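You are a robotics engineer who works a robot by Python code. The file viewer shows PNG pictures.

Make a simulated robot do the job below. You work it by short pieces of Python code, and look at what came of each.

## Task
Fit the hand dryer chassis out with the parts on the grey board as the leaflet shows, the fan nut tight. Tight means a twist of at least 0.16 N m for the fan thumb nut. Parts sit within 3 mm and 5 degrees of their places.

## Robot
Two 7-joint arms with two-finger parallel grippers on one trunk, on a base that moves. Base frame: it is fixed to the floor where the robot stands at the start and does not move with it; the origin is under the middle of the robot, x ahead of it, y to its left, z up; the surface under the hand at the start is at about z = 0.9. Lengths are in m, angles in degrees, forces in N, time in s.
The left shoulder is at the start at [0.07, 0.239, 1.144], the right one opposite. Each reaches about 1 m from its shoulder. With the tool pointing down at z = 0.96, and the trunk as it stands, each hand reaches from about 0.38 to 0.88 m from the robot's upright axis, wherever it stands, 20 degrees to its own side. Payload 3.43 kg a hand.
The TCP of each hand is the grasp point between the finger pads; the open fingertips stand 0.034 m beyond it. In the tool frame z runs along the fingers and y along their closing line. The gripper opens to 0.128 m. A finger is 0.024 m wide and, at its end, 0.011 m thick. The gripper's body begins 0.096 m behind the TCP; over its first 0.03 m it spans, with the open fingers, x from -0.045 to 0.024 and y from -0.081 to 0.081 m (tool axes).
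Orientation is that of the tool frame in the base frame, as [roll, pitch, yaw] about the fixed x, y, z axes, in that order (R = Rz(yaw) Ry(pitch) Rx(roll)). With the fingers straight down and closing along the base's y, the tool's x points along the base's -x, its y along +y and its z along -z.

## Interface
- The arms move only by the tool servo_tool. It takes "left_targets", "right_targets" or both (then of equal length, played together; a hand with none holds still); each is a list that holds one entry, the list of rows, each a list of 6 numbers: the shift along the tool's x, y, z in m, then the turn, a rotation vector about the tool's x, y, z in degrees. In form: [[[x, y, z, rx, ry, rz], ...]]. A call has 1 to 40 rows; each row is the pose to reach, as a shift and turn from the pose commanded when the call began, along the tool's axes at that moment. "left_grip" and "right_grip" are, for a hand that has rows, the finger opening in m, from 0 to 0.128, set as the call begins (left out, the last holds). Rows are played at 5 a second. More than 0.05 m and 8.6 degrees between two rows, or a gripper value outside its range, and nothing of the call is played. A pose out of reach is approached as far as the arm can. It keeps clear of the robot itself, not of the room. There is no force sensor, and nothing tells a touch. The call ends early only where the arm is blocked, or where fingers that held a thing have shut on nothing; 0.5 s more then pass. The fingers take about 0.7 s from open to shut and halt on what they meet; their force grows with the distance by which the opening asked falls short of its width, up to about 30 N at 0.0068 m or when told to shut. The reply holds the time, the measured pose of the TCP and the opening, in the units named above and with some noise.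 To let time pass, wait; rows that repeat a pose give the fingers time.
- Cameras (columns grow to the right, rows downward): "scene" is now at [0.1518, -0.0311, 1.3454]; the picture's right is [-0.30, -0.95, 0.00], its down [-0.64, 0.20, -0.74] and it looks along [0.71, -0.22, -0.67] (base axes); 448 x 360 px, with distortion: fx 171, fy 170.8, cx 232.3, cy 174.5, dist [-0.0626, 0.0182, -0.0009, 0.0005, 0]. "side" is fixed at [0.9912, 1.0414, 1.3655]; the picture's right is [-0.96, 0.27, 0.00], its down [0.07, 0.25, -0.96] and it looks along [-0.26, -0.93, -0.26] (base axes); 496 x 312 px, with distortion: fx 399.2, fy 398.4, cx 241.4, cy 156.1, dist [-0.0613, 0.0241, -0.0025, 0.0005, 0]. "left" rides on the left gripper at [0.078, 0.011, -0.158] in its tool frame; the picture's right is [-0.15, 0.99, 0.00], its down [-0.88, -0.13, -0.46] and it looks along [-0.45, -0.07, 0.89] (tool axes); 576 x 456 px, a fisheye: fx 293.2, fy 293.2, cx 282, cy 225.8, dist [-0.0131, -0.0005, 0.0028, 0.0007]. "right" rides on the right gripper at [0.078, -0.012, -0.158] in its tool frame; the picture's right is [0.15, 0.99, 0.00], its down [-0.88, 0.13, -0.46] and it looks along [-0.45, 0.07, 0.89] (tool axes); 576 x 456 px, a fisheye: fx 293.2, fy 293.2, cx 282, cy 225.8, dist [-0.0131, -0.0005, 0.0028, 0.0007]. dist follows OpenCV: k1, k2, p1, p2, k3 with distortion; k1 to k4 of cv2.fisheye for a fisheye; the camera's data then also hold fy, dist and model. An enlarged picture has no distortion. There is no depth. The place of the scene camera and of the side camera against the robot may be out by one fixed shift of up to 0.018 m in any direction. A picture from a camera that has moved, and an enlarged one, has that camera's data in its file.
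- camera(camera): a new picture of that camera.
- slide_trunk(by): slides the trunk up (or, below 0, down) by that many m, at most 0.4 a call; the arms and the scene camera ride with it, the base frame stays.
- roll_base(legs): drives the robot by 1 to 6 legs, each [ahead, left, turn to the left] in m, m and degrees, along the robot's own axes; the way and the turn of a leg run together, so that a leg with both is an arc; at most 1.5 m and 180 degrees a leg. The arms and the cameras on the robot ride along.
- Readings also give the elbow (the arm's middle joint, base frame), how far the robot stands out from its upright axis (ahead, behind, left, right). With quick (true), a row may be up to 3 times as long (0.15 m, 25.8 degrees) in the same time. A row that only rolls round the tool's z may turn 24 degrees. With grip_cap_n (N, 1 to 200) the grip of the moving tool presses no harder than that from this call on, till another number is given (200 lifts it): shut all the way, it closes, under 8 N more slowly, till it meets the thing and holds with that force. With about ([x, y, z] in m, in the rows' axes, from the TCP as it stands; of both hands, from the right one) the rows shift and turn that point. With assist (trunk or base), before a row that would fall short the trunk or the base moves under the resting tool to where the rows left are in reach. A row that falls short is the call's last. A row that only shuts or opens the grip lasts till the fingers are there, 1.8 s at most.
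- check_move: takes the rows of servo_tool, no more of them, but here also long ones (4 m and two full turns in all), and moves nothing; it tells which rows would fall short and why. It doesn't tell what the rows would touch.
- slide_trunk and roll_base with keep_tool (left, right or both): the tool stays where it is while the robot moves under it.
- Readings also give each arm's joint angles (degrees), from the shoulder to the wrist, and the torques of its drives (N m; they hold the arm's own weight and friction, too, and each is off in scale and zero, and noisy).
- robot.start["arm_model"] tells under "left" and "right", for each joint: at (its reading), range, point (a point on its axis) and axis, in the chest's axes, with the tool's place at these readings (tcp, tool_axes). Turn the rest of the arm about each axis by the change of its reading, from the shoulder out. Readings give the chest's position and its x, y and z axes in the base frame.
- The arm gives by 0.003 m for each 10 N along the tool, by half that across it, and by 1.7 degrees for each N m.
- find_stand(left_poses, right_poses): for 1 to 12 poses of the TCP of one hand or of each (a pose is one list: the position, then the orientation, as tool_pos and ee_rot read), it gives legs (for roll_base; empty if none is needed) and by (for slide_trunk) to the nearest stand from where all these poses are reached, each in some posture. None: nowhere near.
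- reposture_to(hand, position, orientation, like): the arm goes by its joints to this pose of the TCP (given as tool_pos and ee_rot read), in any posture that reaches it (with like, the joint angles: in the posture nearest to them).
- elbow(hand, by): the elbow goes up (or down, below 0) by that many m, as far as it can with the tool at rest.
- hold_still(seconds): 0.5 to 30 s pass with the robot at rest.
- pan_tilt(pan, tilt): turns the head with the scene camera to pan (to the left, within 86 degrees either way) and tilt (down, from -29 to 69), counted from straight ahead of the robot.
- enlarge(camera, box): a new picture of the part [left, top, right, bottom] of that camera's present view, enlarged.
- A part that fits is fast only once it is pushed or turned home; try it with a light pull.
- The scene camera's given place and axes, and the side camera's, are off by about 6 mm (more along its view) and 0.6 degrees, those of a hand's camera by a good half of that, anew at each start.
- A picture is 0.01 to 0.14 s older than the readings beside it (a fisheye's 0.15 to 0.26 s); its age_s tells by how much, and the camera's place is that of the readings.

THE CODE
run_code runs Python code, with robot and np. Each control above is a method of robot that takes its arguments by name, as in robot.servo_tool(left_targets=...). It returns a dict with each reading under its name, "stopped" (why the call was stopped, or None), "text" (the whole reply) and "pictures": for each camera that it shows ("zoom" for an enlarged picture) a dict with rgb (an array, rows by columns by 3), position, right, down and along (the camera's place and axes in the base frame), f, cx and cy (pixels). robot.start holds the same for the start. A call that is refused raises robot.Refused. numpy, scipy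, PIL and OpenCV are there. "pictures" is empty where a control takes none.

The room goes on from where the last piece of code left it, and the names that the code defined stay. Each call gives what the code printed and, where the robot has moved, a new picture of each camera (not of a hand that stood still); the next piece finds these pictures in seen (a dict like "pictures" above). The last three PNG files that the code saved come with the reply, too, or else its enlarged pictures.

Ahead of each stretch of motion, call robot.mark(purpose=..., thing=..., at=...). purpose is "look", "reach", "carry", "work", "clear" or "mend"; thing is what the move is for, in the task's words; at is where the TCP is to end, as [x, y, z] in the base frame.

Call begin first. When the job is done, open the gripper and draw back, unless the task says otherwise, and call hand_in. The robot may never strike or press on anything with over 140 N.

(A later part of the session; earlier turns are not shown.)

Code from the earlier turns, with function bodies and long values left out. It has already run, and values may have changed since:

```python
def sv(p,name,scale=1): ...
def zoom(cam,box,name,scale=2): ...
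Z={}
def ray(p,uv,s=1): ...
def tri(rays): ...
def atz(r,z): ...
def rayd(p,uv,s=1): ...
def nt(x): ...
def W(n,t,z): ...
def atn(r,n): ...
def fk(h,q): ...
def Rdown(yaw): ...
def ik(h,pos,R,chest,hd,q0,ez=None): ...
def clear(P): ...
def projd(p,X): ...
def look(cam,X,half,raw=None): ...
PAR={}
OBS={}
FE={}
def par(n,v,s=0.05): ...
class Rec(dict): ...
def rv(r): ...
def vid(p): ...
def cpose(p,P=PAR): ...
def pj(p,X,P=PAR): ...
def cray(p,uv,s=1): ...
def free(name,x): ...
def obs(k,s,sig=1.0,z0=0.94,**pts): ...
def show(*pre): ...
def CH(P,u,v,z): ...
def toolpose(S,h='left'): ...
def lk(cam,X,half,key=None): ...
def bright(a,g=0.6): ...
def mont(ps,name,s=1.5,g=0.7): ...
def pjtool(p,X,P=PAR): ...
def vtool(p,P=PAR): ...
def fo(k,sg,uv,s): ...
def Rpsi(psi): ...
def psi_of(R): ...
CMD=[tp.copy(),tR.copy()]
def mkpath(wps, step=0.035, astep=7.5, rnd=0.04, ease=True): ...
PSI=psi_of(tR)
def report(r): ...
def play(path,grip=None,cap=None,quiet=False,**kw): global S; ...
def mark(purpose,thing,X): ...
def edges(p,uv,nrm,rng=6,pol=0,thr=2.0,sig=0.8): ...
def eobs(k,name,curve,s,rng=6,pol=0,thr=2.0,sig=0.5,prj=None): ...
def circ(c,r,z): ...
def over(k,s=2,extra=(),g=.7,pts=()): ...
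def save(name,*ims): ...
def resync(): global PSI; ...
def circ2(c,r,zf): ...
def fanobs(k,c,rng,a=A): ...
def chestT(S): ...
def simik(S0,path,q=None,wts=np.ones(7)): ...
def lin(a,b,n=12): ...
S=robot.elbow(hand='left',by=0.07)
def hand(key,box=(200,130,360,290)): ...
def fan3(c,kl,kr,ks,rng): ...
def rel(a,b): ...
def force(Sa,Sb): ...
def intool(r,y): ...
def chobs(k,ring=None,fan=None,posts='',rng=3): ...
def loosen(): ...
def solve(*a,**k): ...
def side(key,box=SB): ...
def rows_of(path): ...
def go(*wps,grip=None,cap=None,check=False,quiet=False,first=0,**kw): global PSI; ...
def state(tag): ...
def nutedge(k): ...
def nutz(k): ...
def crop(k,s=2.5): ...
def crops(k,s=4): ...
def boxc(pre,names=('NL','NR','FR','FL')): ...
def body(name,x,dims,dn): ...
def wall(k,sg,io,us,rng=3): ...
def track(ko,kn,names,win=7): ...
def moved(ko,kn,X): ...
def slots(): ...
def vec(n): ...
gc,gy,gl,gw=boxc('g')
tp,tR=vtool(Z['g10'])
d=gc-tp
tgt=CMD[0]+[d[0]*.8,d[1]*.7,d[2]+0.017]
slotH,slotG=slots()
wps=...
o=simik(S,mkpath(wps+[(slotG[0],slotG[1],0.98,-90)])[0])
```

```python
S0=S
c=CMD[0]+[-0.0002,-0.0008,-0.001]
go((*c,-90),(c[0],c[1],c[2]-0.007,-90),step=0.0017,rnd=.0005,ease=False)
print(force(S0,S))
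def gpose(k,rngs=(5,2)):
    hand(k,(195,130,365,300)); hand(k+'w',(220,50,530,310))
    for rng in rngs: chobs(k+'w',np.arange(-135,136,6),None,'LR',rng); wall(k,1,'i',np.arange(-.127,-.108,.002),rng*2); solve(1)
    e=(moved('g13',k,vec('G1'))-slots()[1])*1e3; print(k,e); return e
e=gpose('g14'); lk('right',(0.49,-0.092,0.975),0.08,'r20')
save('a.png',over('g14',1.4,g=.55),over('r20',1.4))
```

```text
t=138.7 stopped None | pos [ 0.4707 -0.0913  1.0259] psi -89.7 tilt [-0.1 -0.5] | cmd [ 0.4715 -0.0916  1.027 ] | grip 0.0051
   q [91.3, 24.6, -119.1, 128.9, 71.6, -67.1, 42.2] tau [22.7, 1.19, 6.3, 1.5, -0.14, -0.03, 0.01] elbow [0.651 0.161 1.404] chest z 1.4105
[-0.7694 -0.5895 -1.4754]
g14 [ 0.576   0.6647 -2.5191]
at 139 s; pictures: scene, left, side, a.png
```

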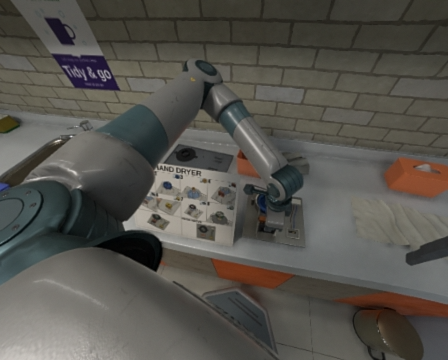

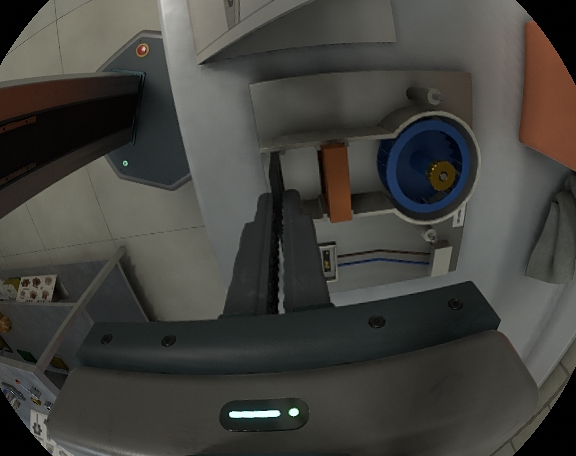

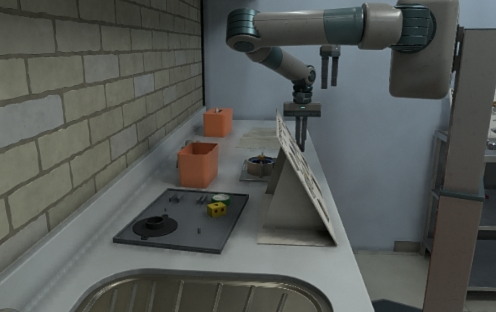

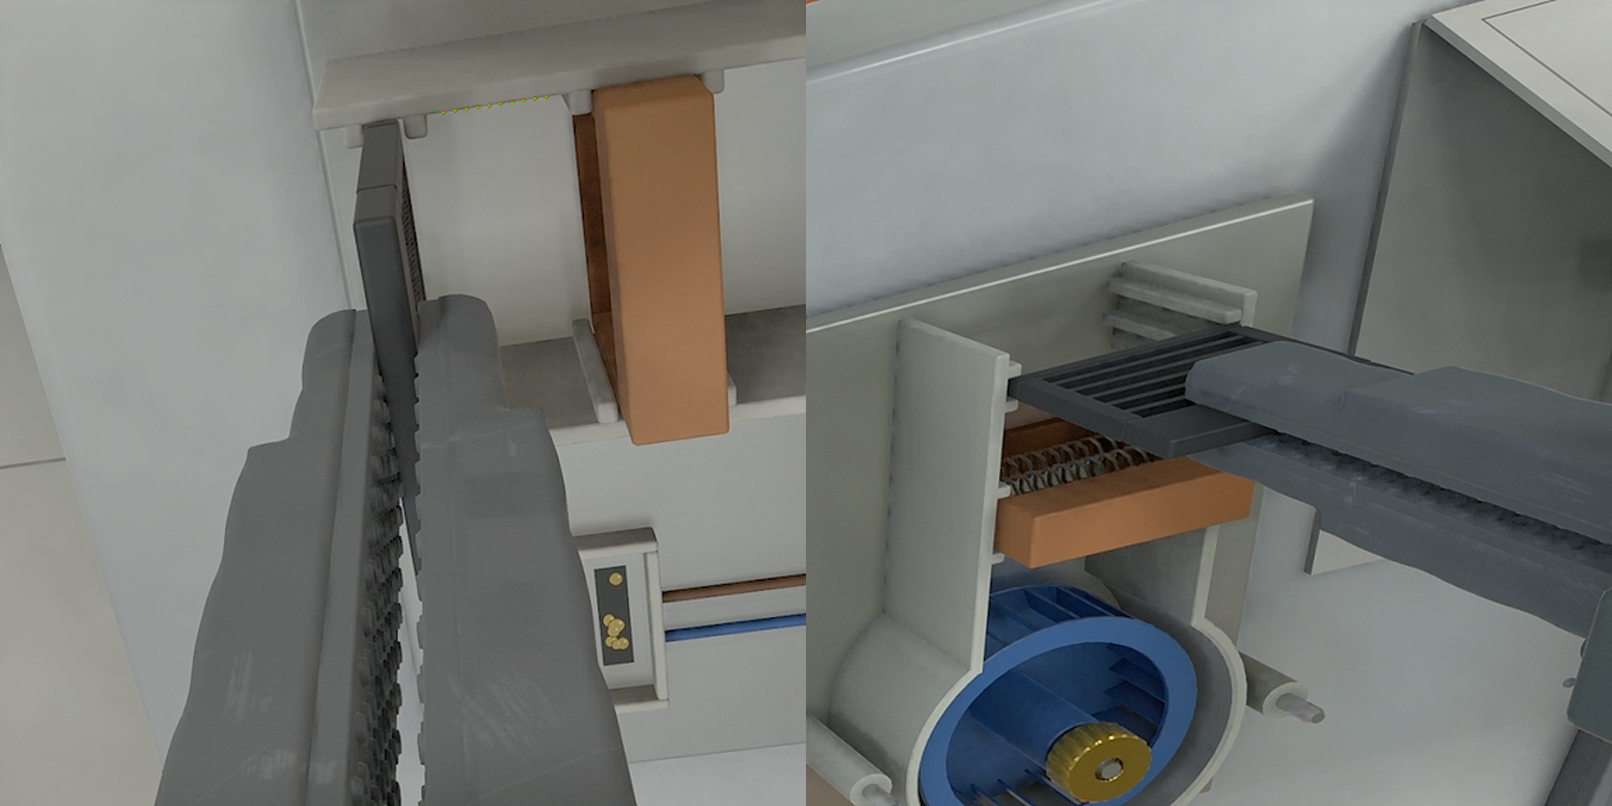

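```python
S0=S
cx,cy=c[0],c[1]-0.0003
go((cx,cy,0.9795,-90),step=0.007); print(force(S0,S))
e=gpose('g15',(8,4,2)); lk('right',(0.49,-0.092,0.955),0.08,'r21')
save('a.png',over('g15',1.4,g=.55),over('r21',1.4))
```

```text
t=140.7 stopped None | pos [ 0.4722 -0.0909  0.9853] psi -90.3 tilt [-0.  -0.1] | cmd [ 0.4715 -0.0919  0.9795] | grip 0.0051
   q [86.7, 23.7, -121.1, 125.4, 67.0, -66.0, 41.3] tau [16.89, 1.26, 2.94, -0.12, -0.03, 0.2, -0.09] elbow [0.65 0.16 1.37] chest z 1.4105
[ 0.8786  0.5663 14.6643]
g15 [  0.3188   0.6533 -45.7668]
at 141 s; pictures: scene, left, side, a.png
```

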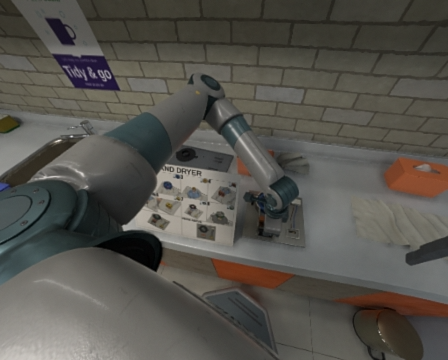

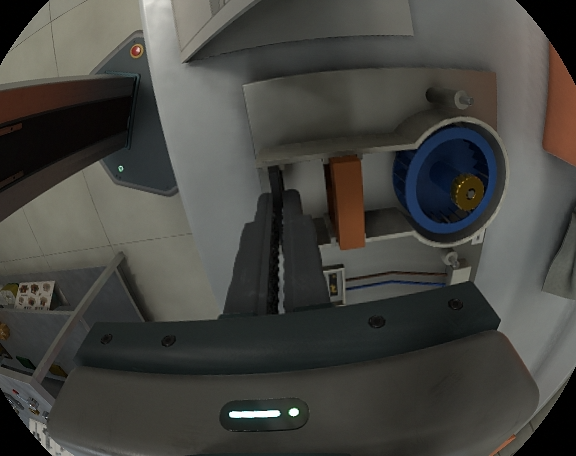

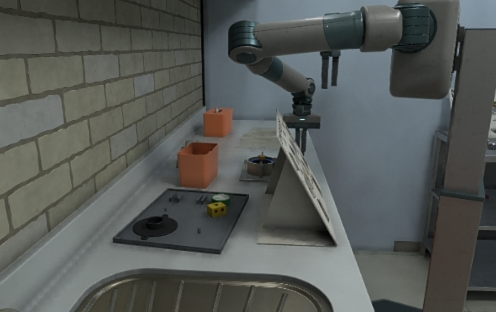

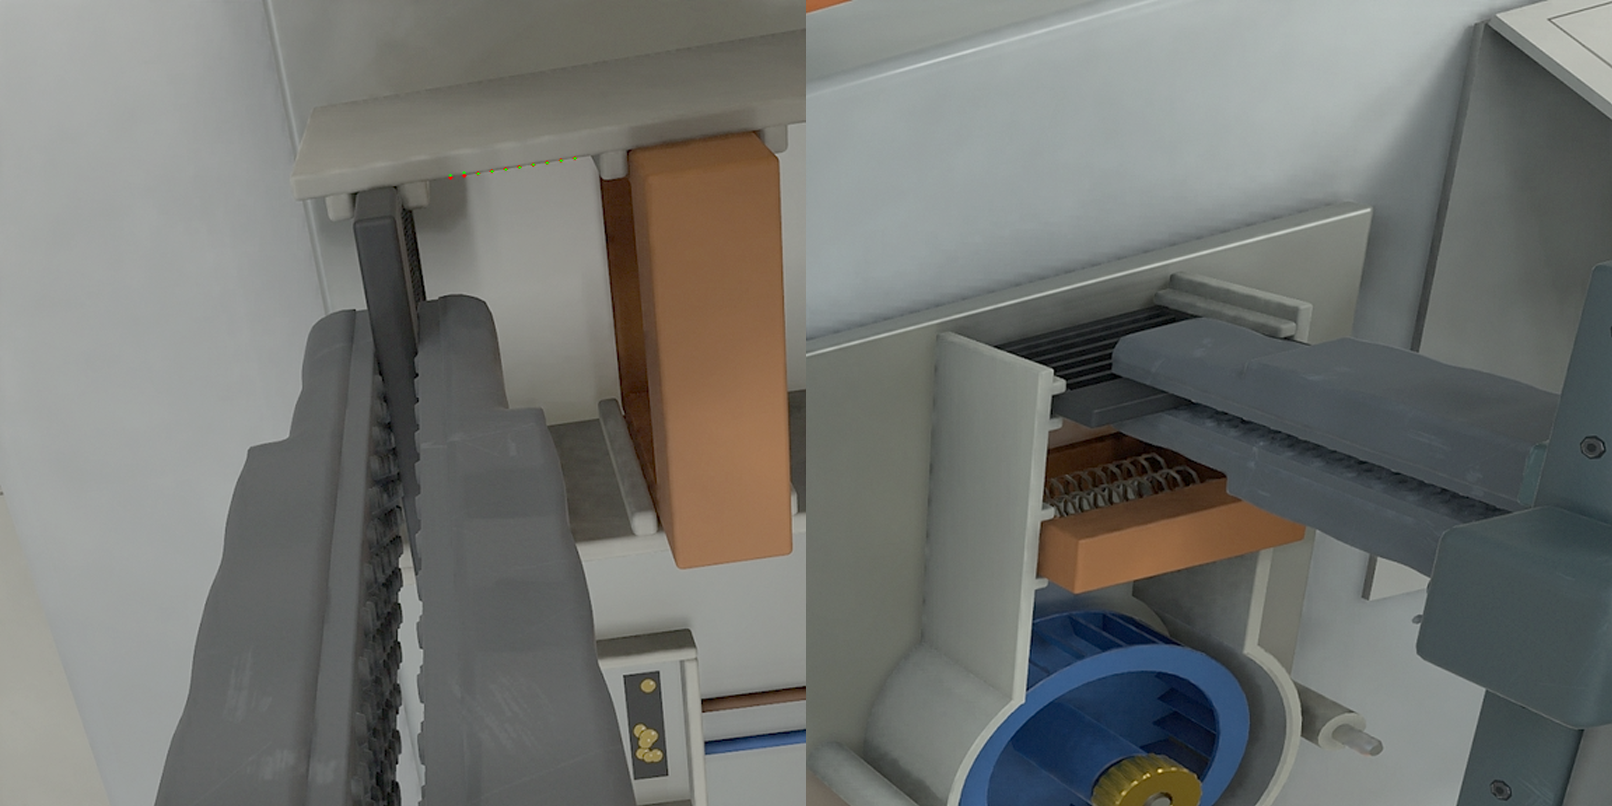

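```python
mark('work','grille',(0.4717,-0.091,0.985))
go((cx,cy,0.9878,-90),step=0.004,ease=False); print(force(S0,S))
e2=gpose('g16',(6,3,2))
save('a.png',over('g15',1.1,g=.55),over('g16',1.1,g=.55))
```

```text
t=141.8 stopped None | pos [ 0.472  -0.0915  0.9886] psi -90.2 tilt [-0.1 -0.1] | cmd [ 0.4715 -0.0919  0.9878] | grip 0.0051
   q [86.9, 23.9, -120.8, 125.8, 67.3, -66.2, 41.5] tau [21.88, 0.3, 5.78, 2.3, 0.31, -0.29, 0.07] elbow [0.649 0.158 1.373] chest z 1.4095
[ 0.9859 -2.0924 -0.7106]
g16 [  0.5642   0.8194 -43.589 ]
at 142 s; pictures: scene, side, a.png
```

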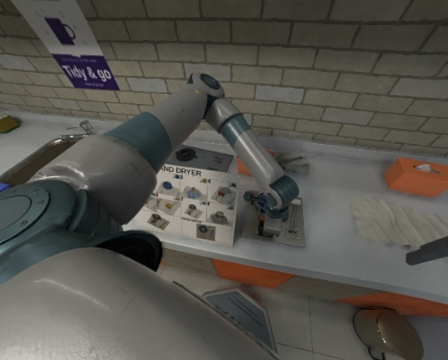

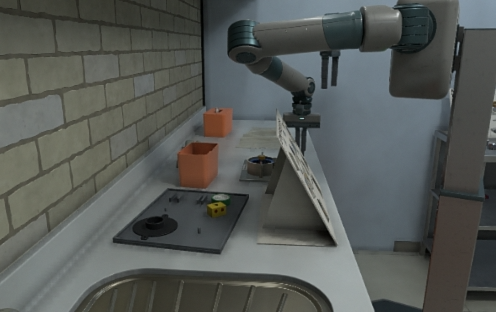

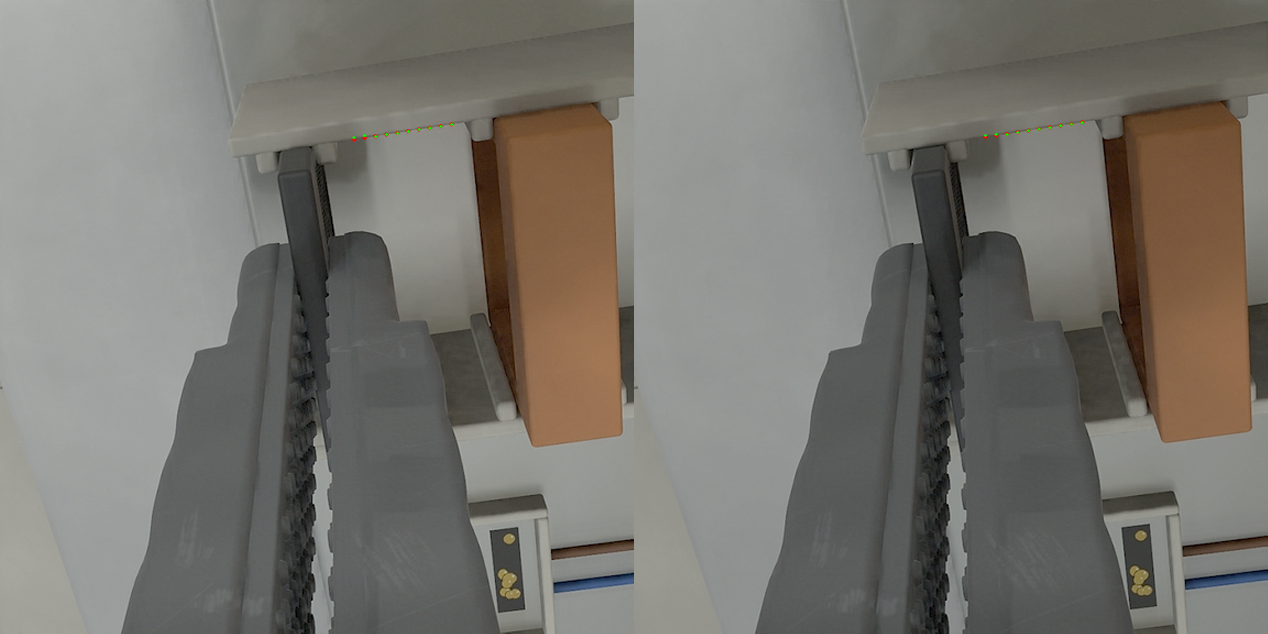

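```python
go((cx,cy,0.9775,-90),step=0.004); print(force(S0,S)); gpose('g17',(6,3,2))
mark('clear','grille',(0.4717,-0.091,1.04))
go((cx,cy,0.985,PSI),step=0.008,quiet=True)
go((cx,cy,1.015,PSI),grip=0.018,first=1,quiet=True)
def sens():
    C=np.array([FE['y%d'%i](PAR) for i in (1,2,3,4)]); d=C[1]-C[0]+C[2]-C[3]; return C.mean(0),-np.degrees(np.arctan2(d[0],d[1]))
yc,yy=sens(); print(yc,yy)
mark('reach','sensor',(yc[0],yc[1],0.9535))
go((cx,cy,1.06,-90),(0.685,-0.075,1.085,-85),(0.715,0.2,1.07,-62),(yc[0]-.0007,yc[1]-.0015,1.03,yy),(yc[0]-.0007,yc[1]-.0015,0.982,yy),grip=0.06,rnd=.035)
p=hand('y1',(195,130,365,300)); print(vtool(p)[0]); save('a.png',over('y1',2,pts=[FE['y%d'%i](PAR) for i in (1,2,3,4)]))
lk('right',(0.5,-0.092,0.95),0.08,'r22'); lk('scene',(0.53,-0.12,0.95),0.13,'hs4'); save('b.png',over('r22',1.3),over('hs4',2))
```

```text
t=142.8 stopped None | pos [ 0.4722 -0.0908  0.9858] psi -90.3 tilt [-0.  -0.1] | cmd [ 0.4715 -0.0919  0.9775] | grip 0.0051
   q [86.5, 23.8, -120.9, 125.3, 67.1, -66.1, 41.1] tau [15.71, 0.59, 1.64, -1.14, -0.13, 0.13, -0.05] elbow [0.647 0.16  1.371] chest z 1.4098
[ 0.3169  0.7671 19.5164]
g17 [  0.0454   0.8468 -45.158 ]
[0.7209 0.2983 0.9357] -53.31711797303679
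t=150.2 stopped None | pos [0.7208 0.2988 0.9827] psi -53.5 tilt [-0.06 -0.42] | cmd [0.7202 0.2968 0.982 ] | grip 0.0606
   q [90.8, 75.3, -122.0, 100.5, 84.1, -58.9, -2.7] tau [13.9, -0.18, 7.29, -0.66, -0.06, -0.01, 0.07] elbow [0.511 0.505 1.399] chest z 1.4112
[0.7211 0.2995 0.9829]
at 150 s; pictures: scene, left, side, a.png, b.png
```

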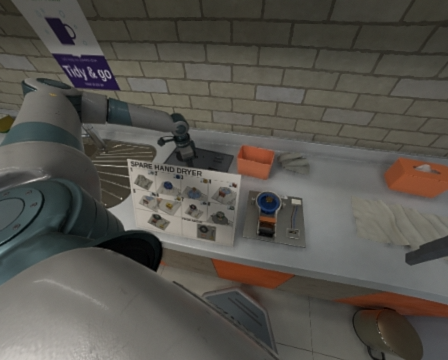

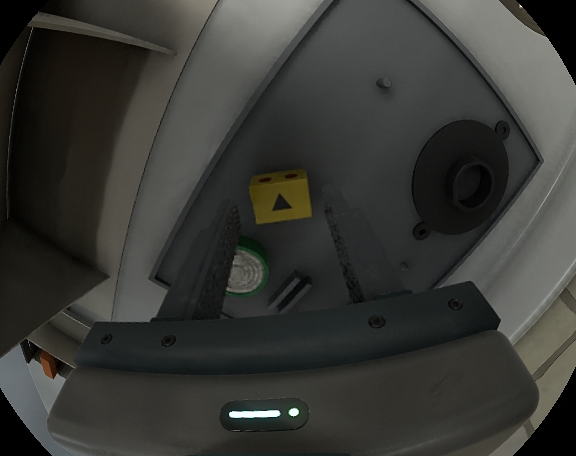

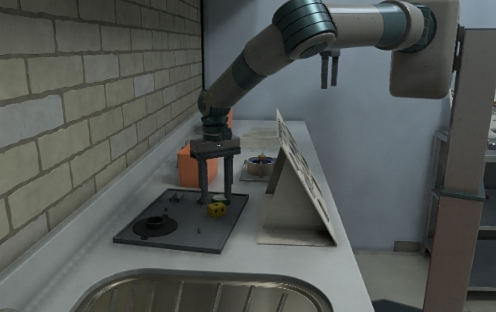

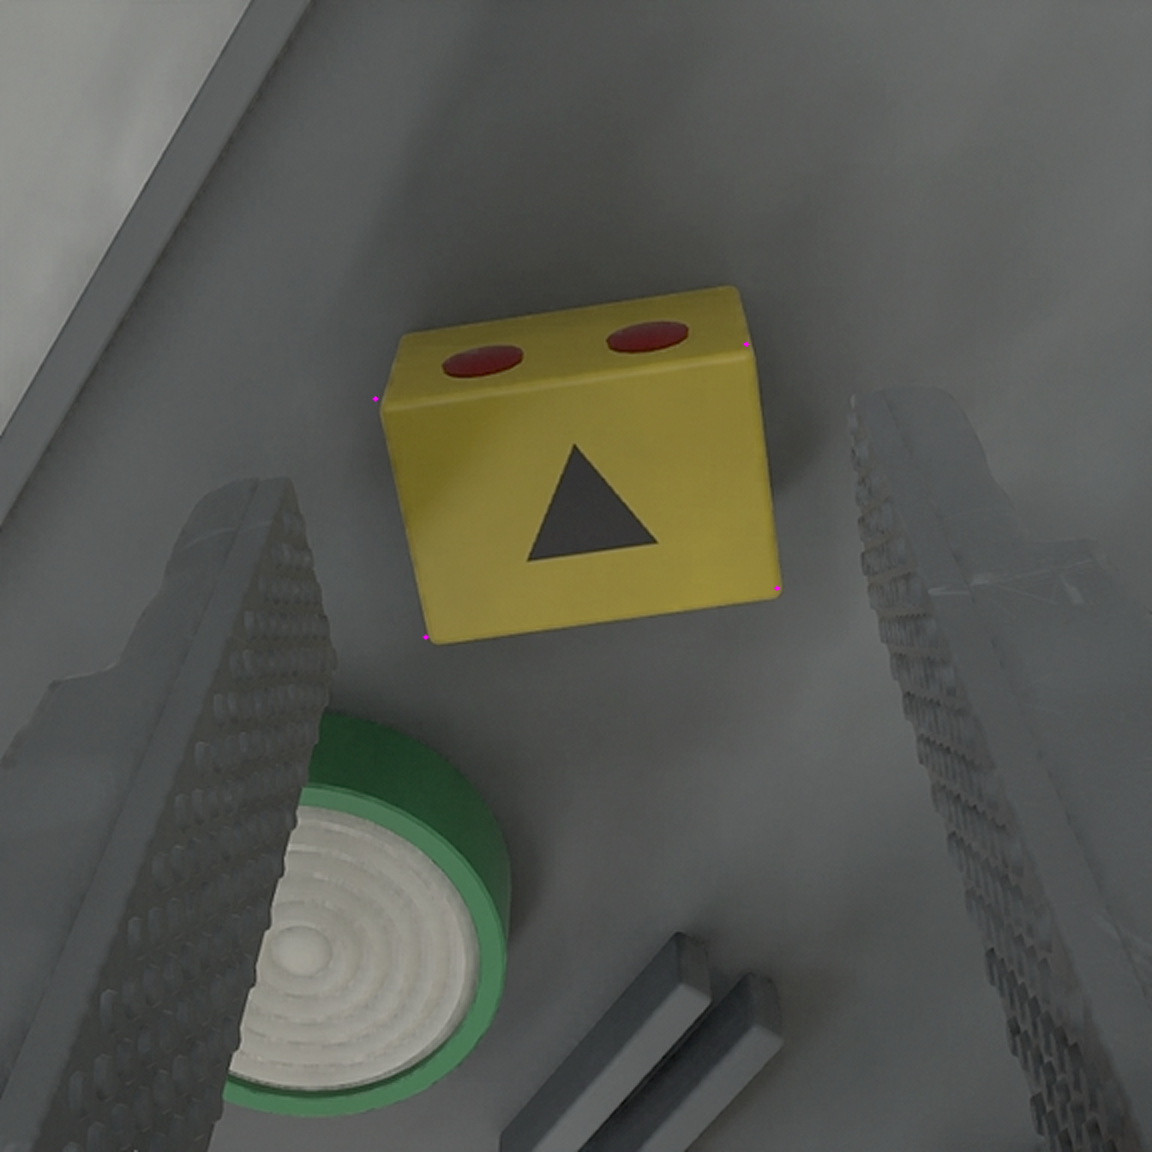

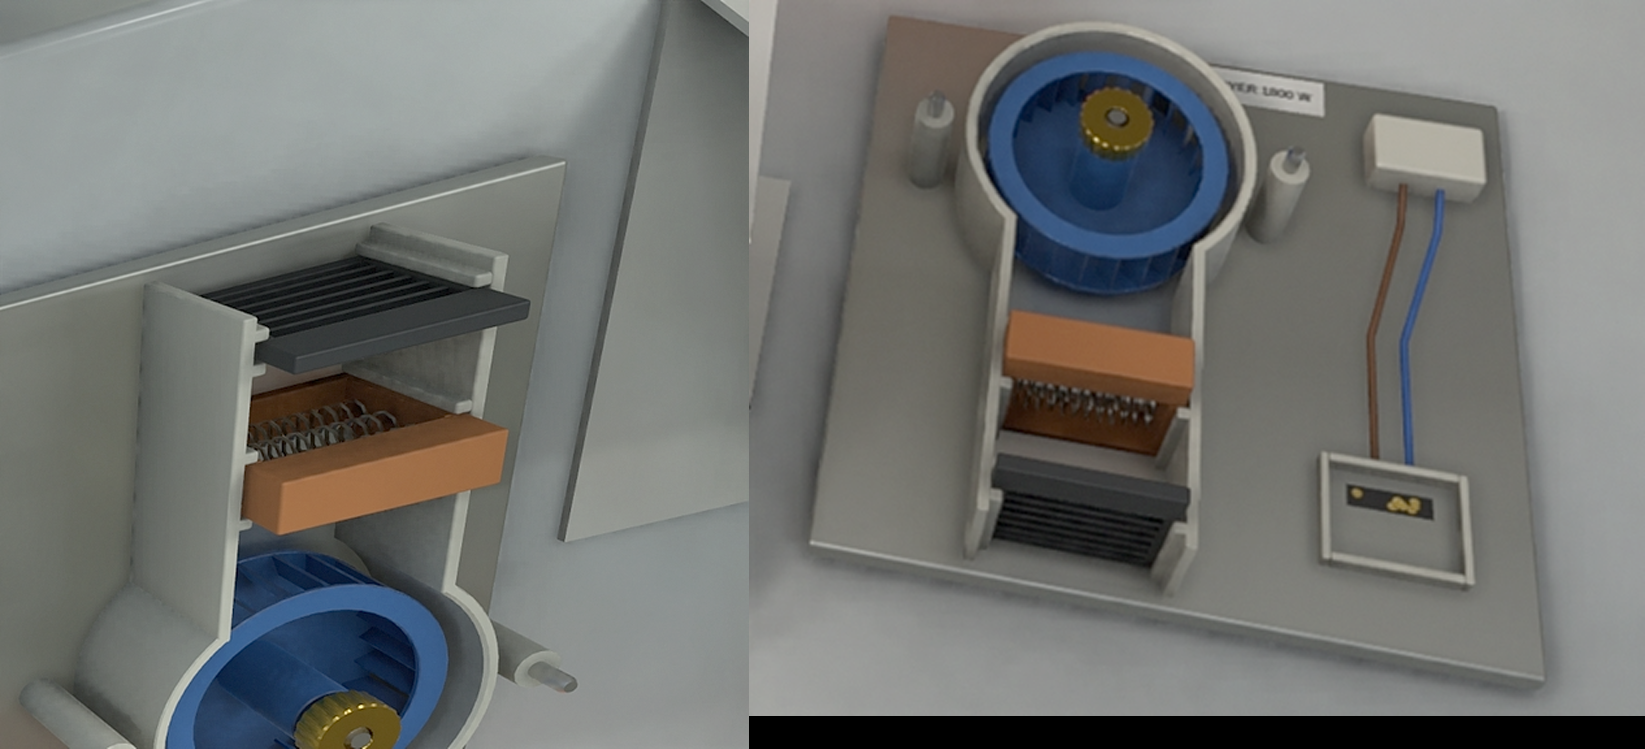

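```python
obs('y1',2,tri1=(658,543),tri2=(527,562),tri3=(575,443),y1=(381,408),y2=(754,354),y3=(783,597),y4=(430,645),filt=(302,951))
solve(2); yc,yy=sens(); tp,tR=vtool(Z['y1']); print(yc,yy,tp,psi_of(tR),tR.T@(yc-tp))
d=yc-tp; tgt=CMD[0]+[d[0]*.8,d[1]*.7,d[2]+0.0185]; print(tgt)
go((*tgt,PSI),step=0.01,quiet=True)
go((*tgt,PSI),grip=0.0)
hand('y2',(195,130,365,300))
sock=CH(PAR,PAR['ch.su'],PAR['ch.sv'],PAR['ch.sz']); print(sock)
mark('carry','sensor',(sock[0],sock[1],0.959))
go((tgt[0],tgt[1],0.985,PSI),step=0.015)
hand('y3',(195,130,365,300)); mont([Z['y2'],Z['y3']],'a.png',1.3)
```

```text
[0.721  0.2982 0.9358] -53.38058529119608 [0.7202 0.3    0.9828] -53.537417308436815 [-0.0018 -0.0001  0.0469]
[0.7208 0.2955 0.9536]
t=152.6 stopped None | pos [0.7211 0.2978 0.9533] psi -53.6 tilt [ 0.32 -0.26] | cmd [0.7208 0.2955 0.9536] | grip 0.0429
   q [86.8, 73.2, -122.2, 98.3, 82.9, -54.9, -1.9] tau [14.77, 1.64, 6.94, -0.78, 0.01, 0.05, -0.07] elbow [0.521 0.494 1.387] chest z 1.4112
[ 0.4998 -0.2012  0.9198]
t=153.9 stopped None | pos [0.7214 0.2966 0.984 ] psi -53.6 tilt [ 0.4 -0.2] | cmd [0.7208 0.2955 0.985 ] | grip 0.0429
   q [92.1, 75.0, -123.4, 100.9, 83.9, -58.6, -2.0] tau [15.19, -0.12, 7.03, 0.24, -0.06, 0.01, -0.03] elbow [0.511 0.505 1.396] chest z 1.4111
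at 154 s; pictures: scene, left, side, a.png
```

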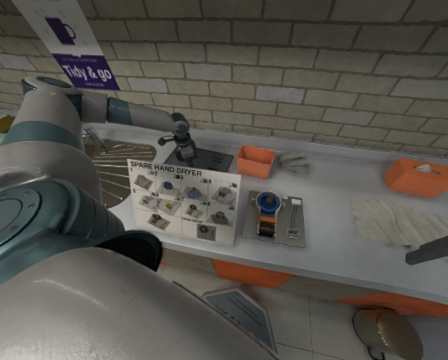

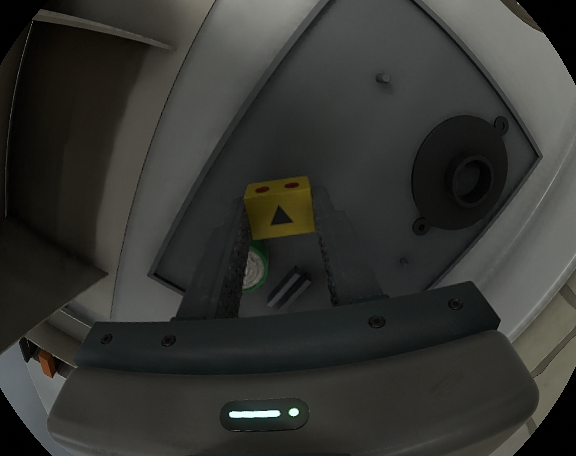

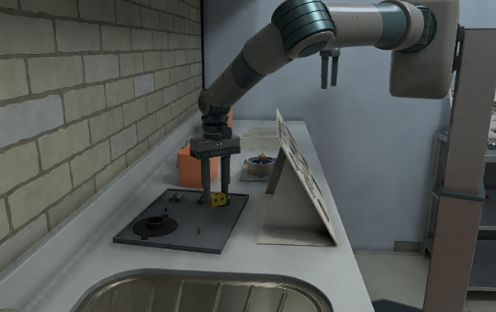

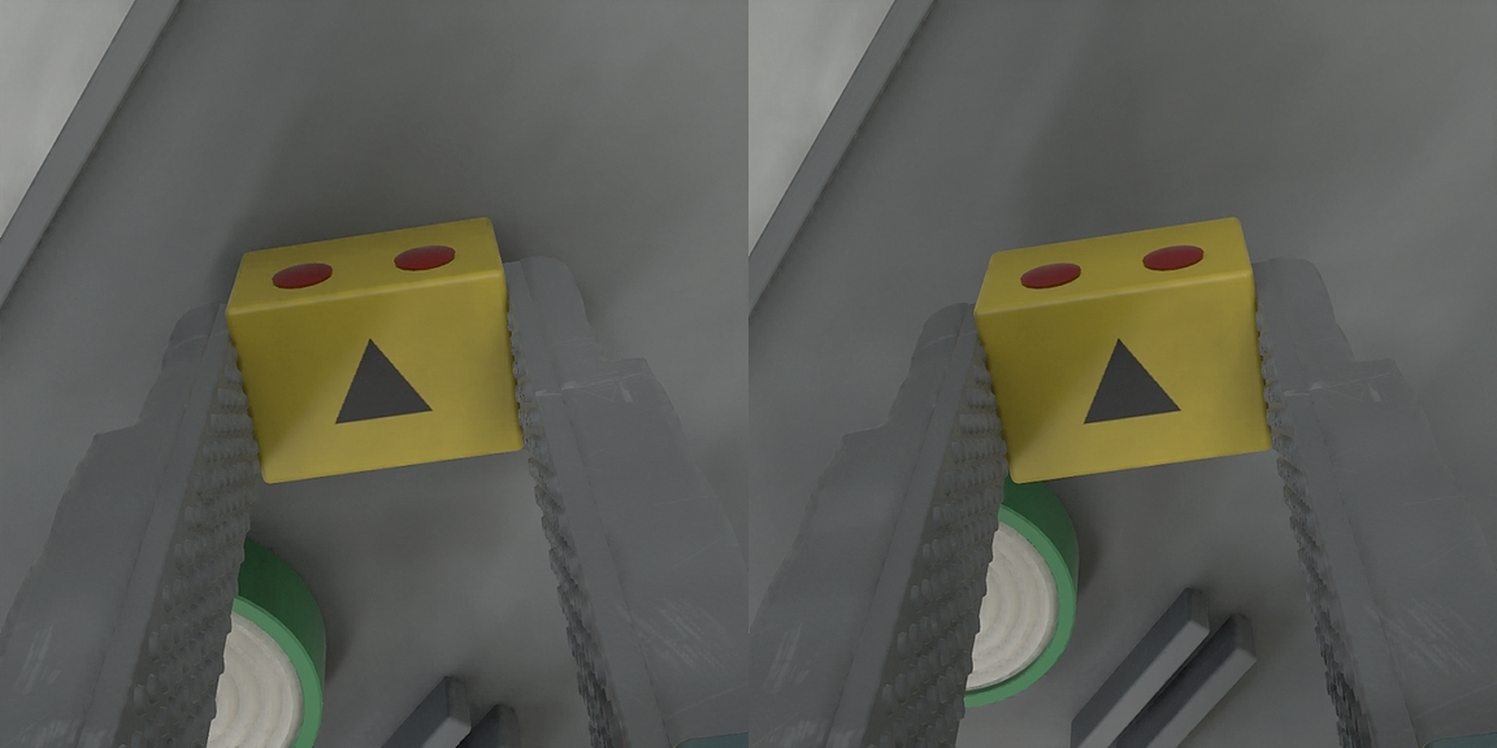

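```python
wps=[(tgt[0],tgt[1],1.04,-51),(0.69,-0.06,1.05,-22),(sock[0],sock[1],1.04,0),(sock[0],sock[1],0.9705,0)]
o=simik(S,mkpath(wps+[(sock[0],sock[1],0.955,0)])[0]); print([round(float(x[2]),3) for x in o],o[-1])
if min(x[2] for x in o)>0.09:
    go(*wps,step=0.03,rnd=.04)
    p=hand('y4',(215,140,345,270)); print(vtool(p)[0]); hand('y4w',(270,100,480,310)); lk('right',(sock[0],sock[1],0.935),0.055,'r23'); lk('right',(0.55,-0.11,0.95),0.11,'r23a');lk('scene',(sock[0],sock[1]+.03,0.94),0.11,'hs5')
    save('a.png',over('y4',1.5),over('y4w',1.5)); save('b.png',over('r23',2)); save('c.png',over('hs5',1.5))
```

```text
[0.154, 0.172, 0.18, 0.183, 0.185, 0.186, 0.186, 0.185, 0.183, 0.182, 0.184, 0.186, 0.182, 0.176, 0.173, 0.173, 0.176, 0.18, 0.179, 0.159, 0.135, 0.127] (array([  81.7568,   12.2689, -115.6639,  103.8022,   74.4674,  -65.9013,  120.8145]), array([0.6285, 0.0758, 1.3363]), np.float64(0.12742742309457847))
t=160.3 stopped None | pos [ 0.4995 -0.1991  0.9696] psi -0.1 tilt [ 0.2 -0.2] | cmd [ 0.4998 -0.2012  0.9705] | grip 0.0429
   q [82.8, 13.7, -114.3, 106.9, 74.2, -67.3, 122.0] tau [24.7, 0.8, 7.72, 1.14, 0.01, 0.07, -0.06] elbow [0.632 0.084 1.346] chest z 1.4113
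[ 0.501  -0.1981  0.9701]
at 160 s; pictures: scene, left, side, a.png, b.png, c.png
```

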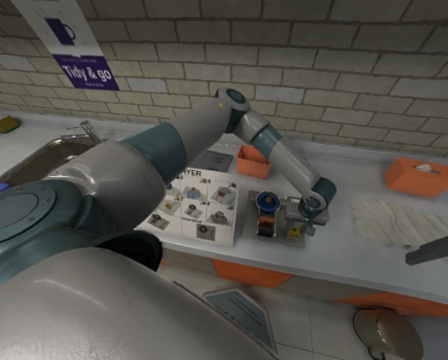

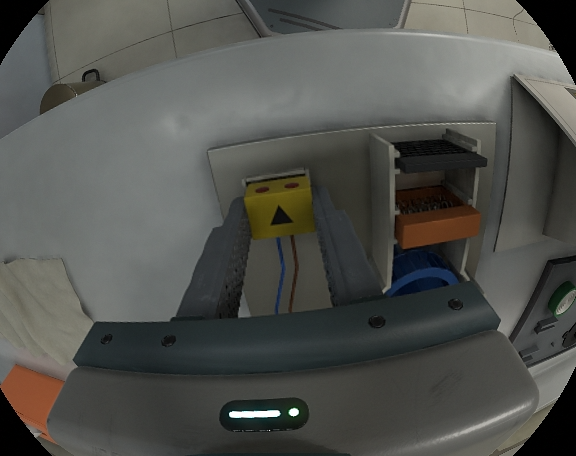

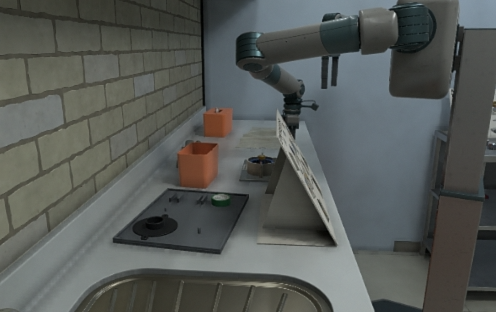

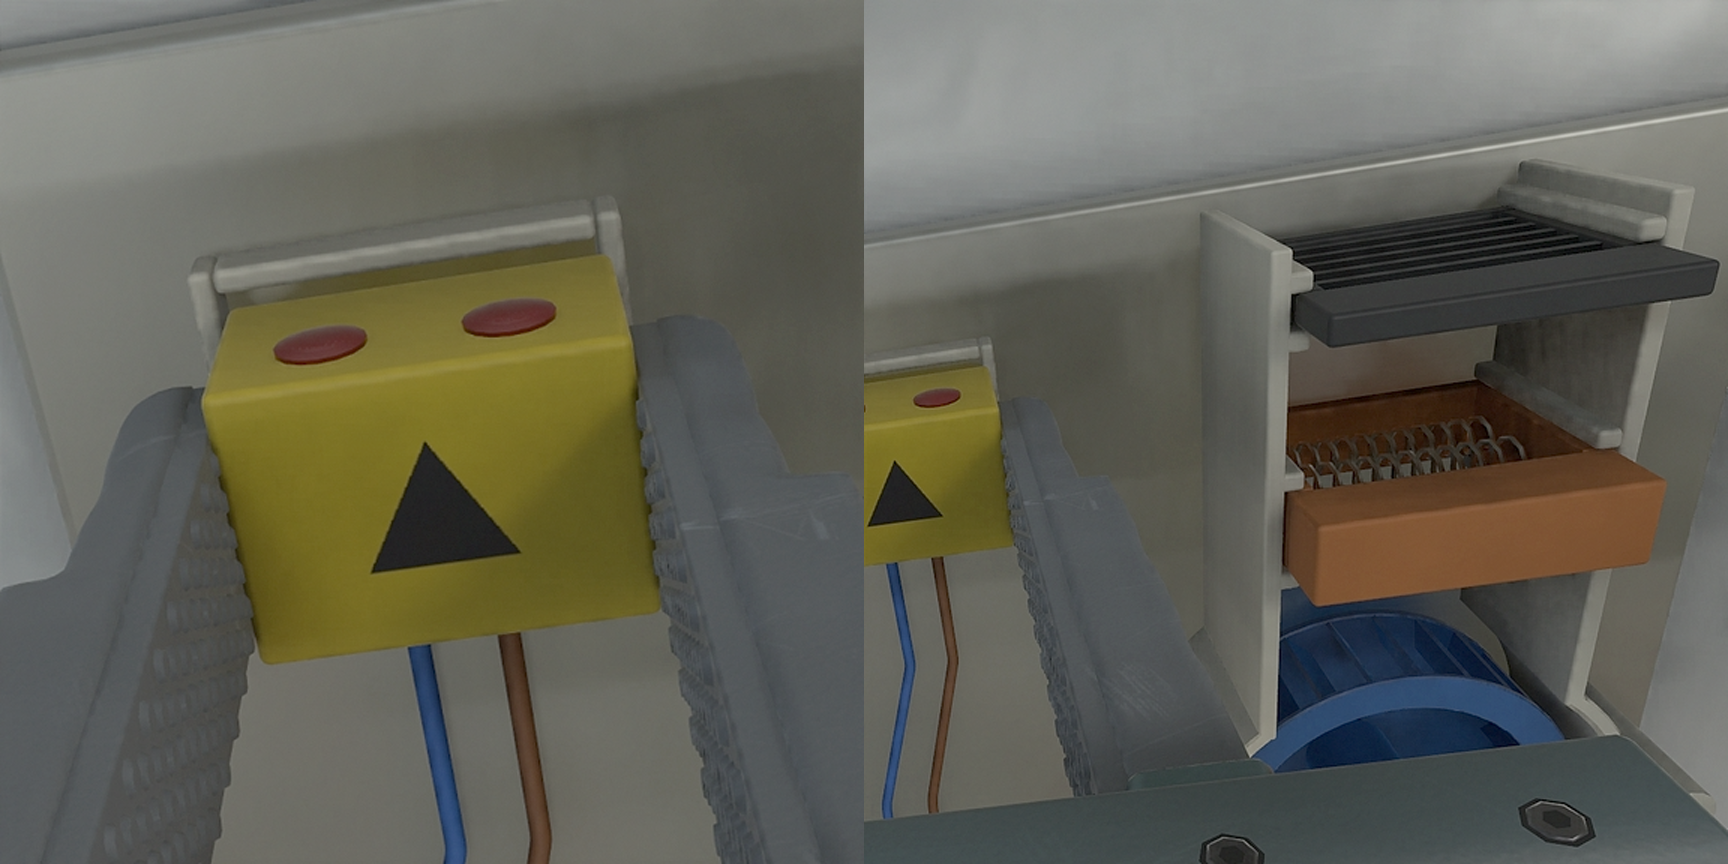

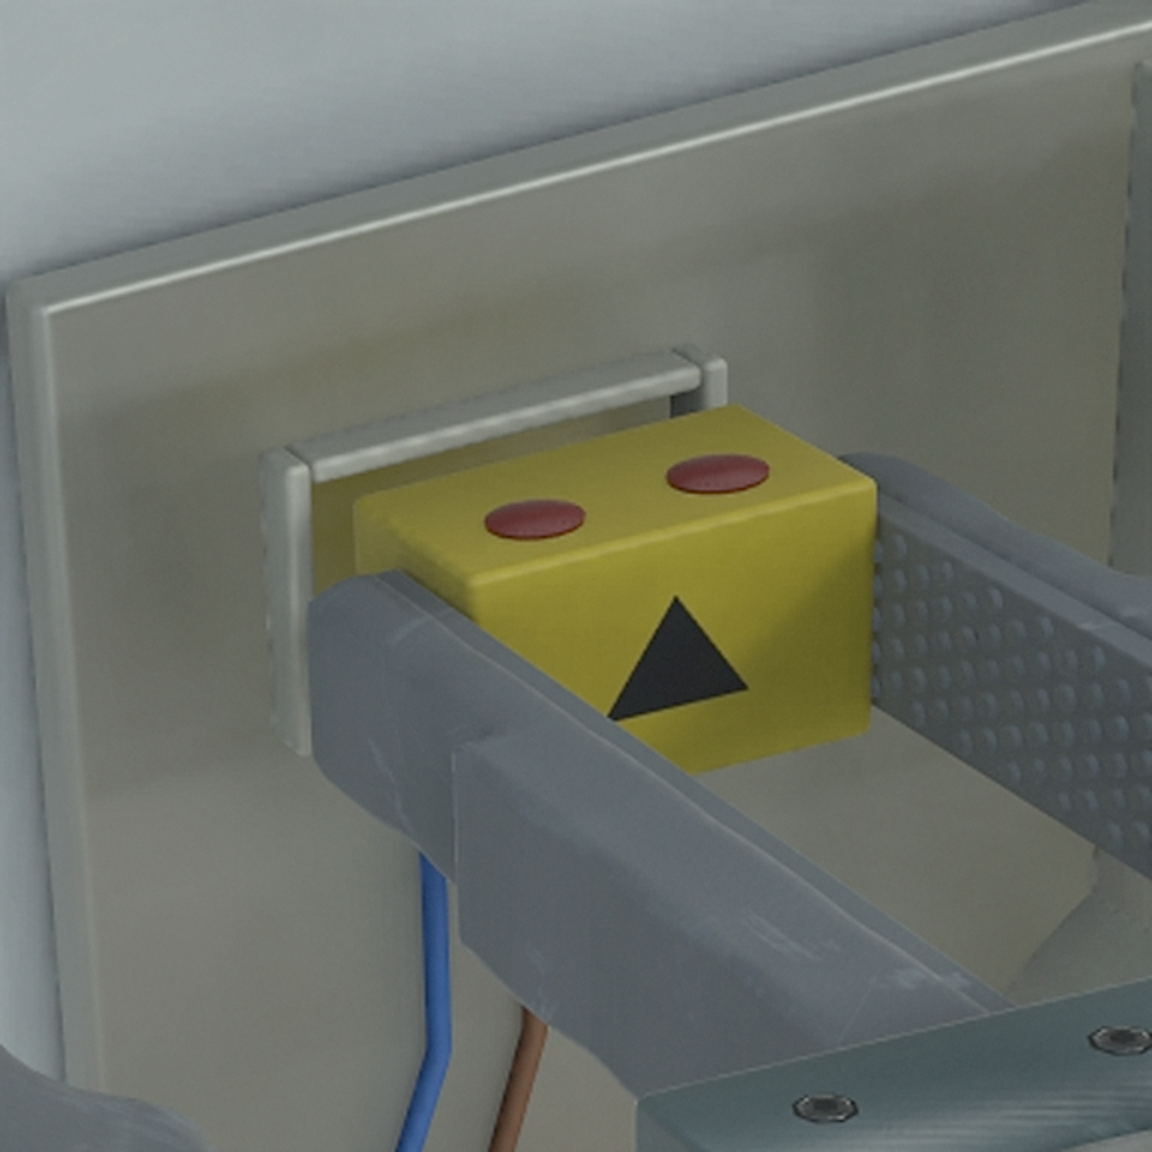

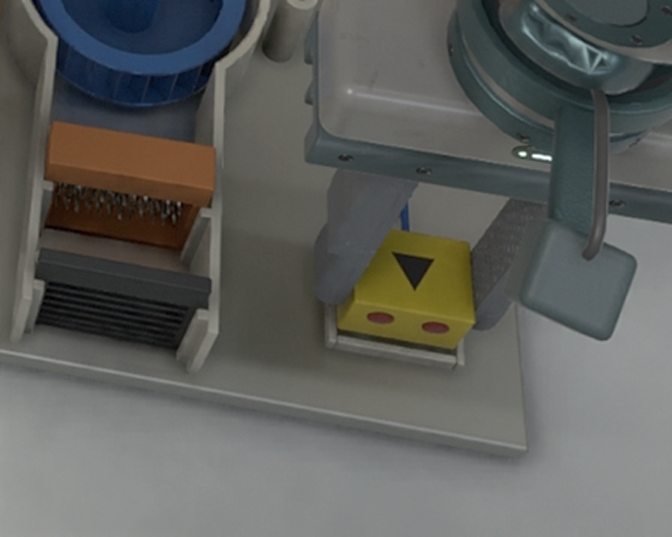

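```python
TY=body('Y1',(0.5,-0.199,0.924),(0.0315,0.0435,0.0275),'Yd')
par('Yd.tb',.005,.001);par('Yd.tf',.009,.001);par('Yd.tw',.008,.001)
FE['Y1a']=lambda P:TY(P,[-P['Yd.tf'],0,P['Yd.c']+.001]); FE['Y1l']=lambda P:TY(P,[P['Yd.tb'],P['Yd.tw'],P['Yd.c']+.001]); FE['Y1r']=lambda P:TY(P,[P['Yd.tb'],-P['Yd.tw'],P['Yd.c']+.001])
obs('y4',1.5,sNR=(215,281),sNL=(596,224),Y1_NRt=(203,404),Y1_NLt=(632,339),Y1_FLt=(659,611),Y1_FRt=(262,666),Y1_NRb=(229,309),Y1_NLb=(610,253),Y1a=(425,441),Y1l=(521,553),Y1r=(370,574))
obs('y4w',1.5,R1=(1301-864,283),R2=(1299-864,341),R3=(1294-864,483),L1=(1655-864,228),L3=(1610-864,438))
obs('r23',2,sNR=(310,470),sNL=(702,376),Y1_NRt=(472,583),Y1_NLt=(877,482),Y1_FLt=(870,733),Y1_NRb=(354,496),Y1_NLb=(737,403),Y1a=(676,595),Y1l=(749,689))
obs('hs5',1.5,sNL=(336,340),sNR=(457,360),Y1a=(415,291),Y1l=(391,251),Y1r=(434,259),Y1_NRt=(475,322),Y1_FRt=(470,242),L1=(39,284),R1=(202,314))
solve(2)
chobs('r23a',np.arange(-135,-60,5)); solve(2)
for k in list(OBS)[-5:]: print(k[:2],np.abs(OBS[k](PAR)).max().round(1))
def sockc(): return CH(PAR,PAR['ch.su'],PAR['ch.sv'],PAR['ch.sz'])
show('Y1','Yd','ch.s'); print((vec('Y1')-sockc())*1e3, vtool(Z['y4'])[0])
```

```text
no edge r23a ring
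('y1', 'tri1') 0.6
('y4', 'sNR') 1.4
('y4w', 'R1') 1.1
('r23', 'sNR') 1.1
('hs5', 'sNL') 0.9
Y1.n=499.18(0.33)  Y1.t=-199.57(0.34)  Y1.z=925.76(0.83)  Y1.yaw=-0.05(0.16)  Y1.r0=-0.09(0.23)  Y1.r1=0.74(0.31)
Yd.a=31.19(0.17)  Yd.b=43.49(0.15)  Yd.c=27.40(0.30)  Yd.tb=5.76(0.13)  Yd.tf=8.38(0.16)  Yd.tw=7.99(0.10)
ch.su=-109.93(0.15)  ch.sv=-109.85(0.14)  ch.sa=18.01(0.08)  ch.sb=22.40(0.07)  ch.sz=920.06(0.73)
[-0.6764  1.4423  5.699 ] [ 0.5006 -0.1994  0.9699]
at 160 s; pictures: none, as the robot has not moved
```

```python
c=CMD[0]+[0.0005,-0.0013,-0.0035]
go((*c,0),step=0.002,ease=False)
def ypose(k,ko,kr,kro):
    hand(k,(215,140,345,270)); hand(k+'w',(270,100,480,310)); lk('right',(sock[0],sock[1],0.935),0.055,kr)
    print(track(ko+'w',k+'w',['R1','R2','R3','L1','L3','sNL'],9)); solve(1); print(track(ko,k,['sNR','sNL'],11),track(kro,kr,['sNR','sNL'],9)); solve(2)
    e=(moved('y4',k,vec('Y1'))-sockc())*1e3; print(k,e)
    save('a.png',over(k,1.5),over(kr,1.5,pts=[moved('y4',k,FE[n](PAR)) for n in ('Y1a','Y1l','Y1_NLt','Y1_NRt','Y1_NLb','Y1_NRb')]+[FE[n](PAR) for n in ('sNR','sNL')])); return e
e=ypose('y5','y4','r24','r23')
```

```text
t=161.1 stopped None | pos [ 0.5015 -0.2001  0.9673] psi -0.1 tilt [ 0.1 -0.3] | cmd [ 0.5003 -0.2025  0.967 ] | grip 0.0429
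   q [82.5, 13.4, -114.4, 106.4, 74.1, -67.3, 121.9] tau [23.67, -0.17, 7.13, 1.39, -0.18, 0.14, -0.08] elbow [0.63  0.081 1.343] chest z 1.4113
['R1', 'R2', 'R3', 'L1', 'L3', 'sNL']
['sNR', 'sNL'] ['sNR', 'sNL']
y5 [-0.4617  1.0003  4.0005]
at 161 s; pictures: scene, side, a.png
```

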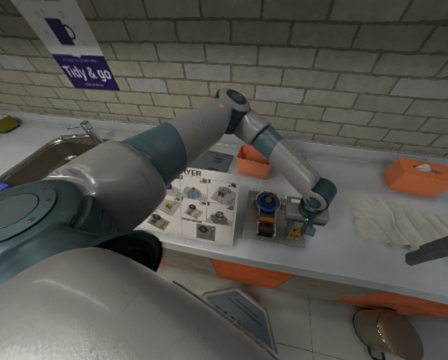

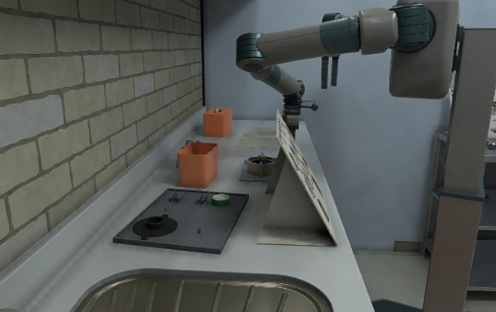

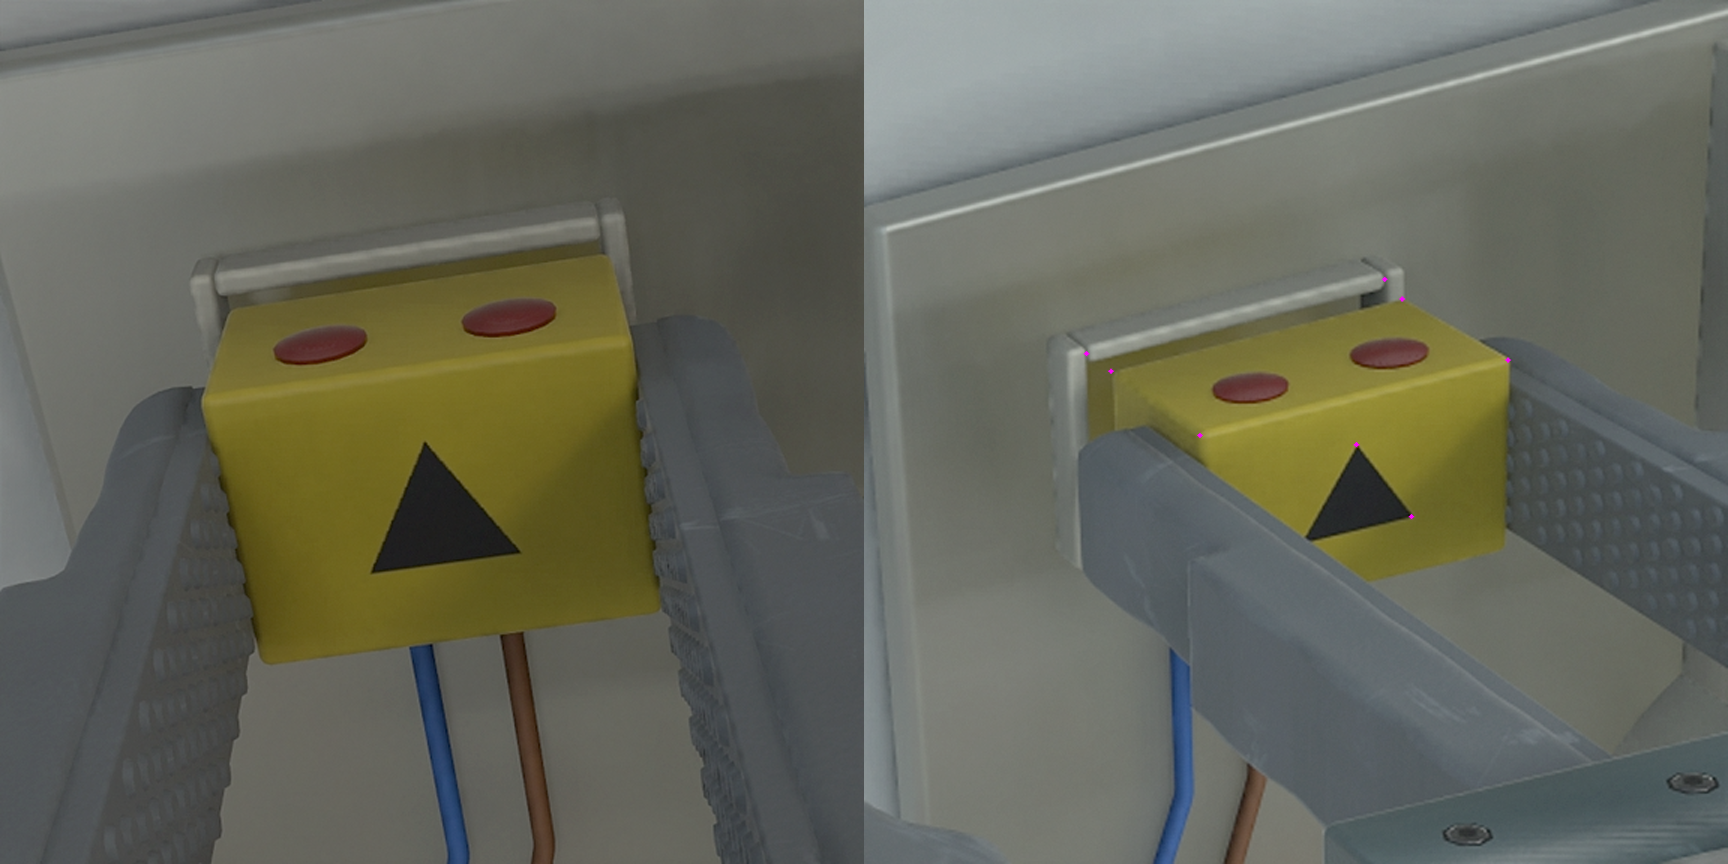

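```python
c=CMD[0]+[0.0003,-0.0008,-0.002]
go((*c,0),step=0.0011,ease=False)
e=ypose('y6','y5','r25','r24')
```

```text
t=161.7 stopped None | pos [ 0.5006 -0.2024  0.9656] psi -0.1 tilt [ 0.1 -0.3] | cmd [ 0.5006 -0.2033  0.965 ] | grip 0.0429
   q [82.3, 13.3, -114.4, 106.0, 74.1, -67.2, 121.6] tau [24.16, -0.68, 7.53, 0.72, -0.19, 0.14, -0.02] elbow [0.632 0.082 1.342] chest z 1.4113
['R1', 'R2', 'R3', 'L1', 'L3', 'sNL']
['sNR', 'sNL'] ['sNR', 'sNL']
y6 [-0.0419 -0.1244  1.8337]
at 162 s; pictures: scene, side, a.png
```

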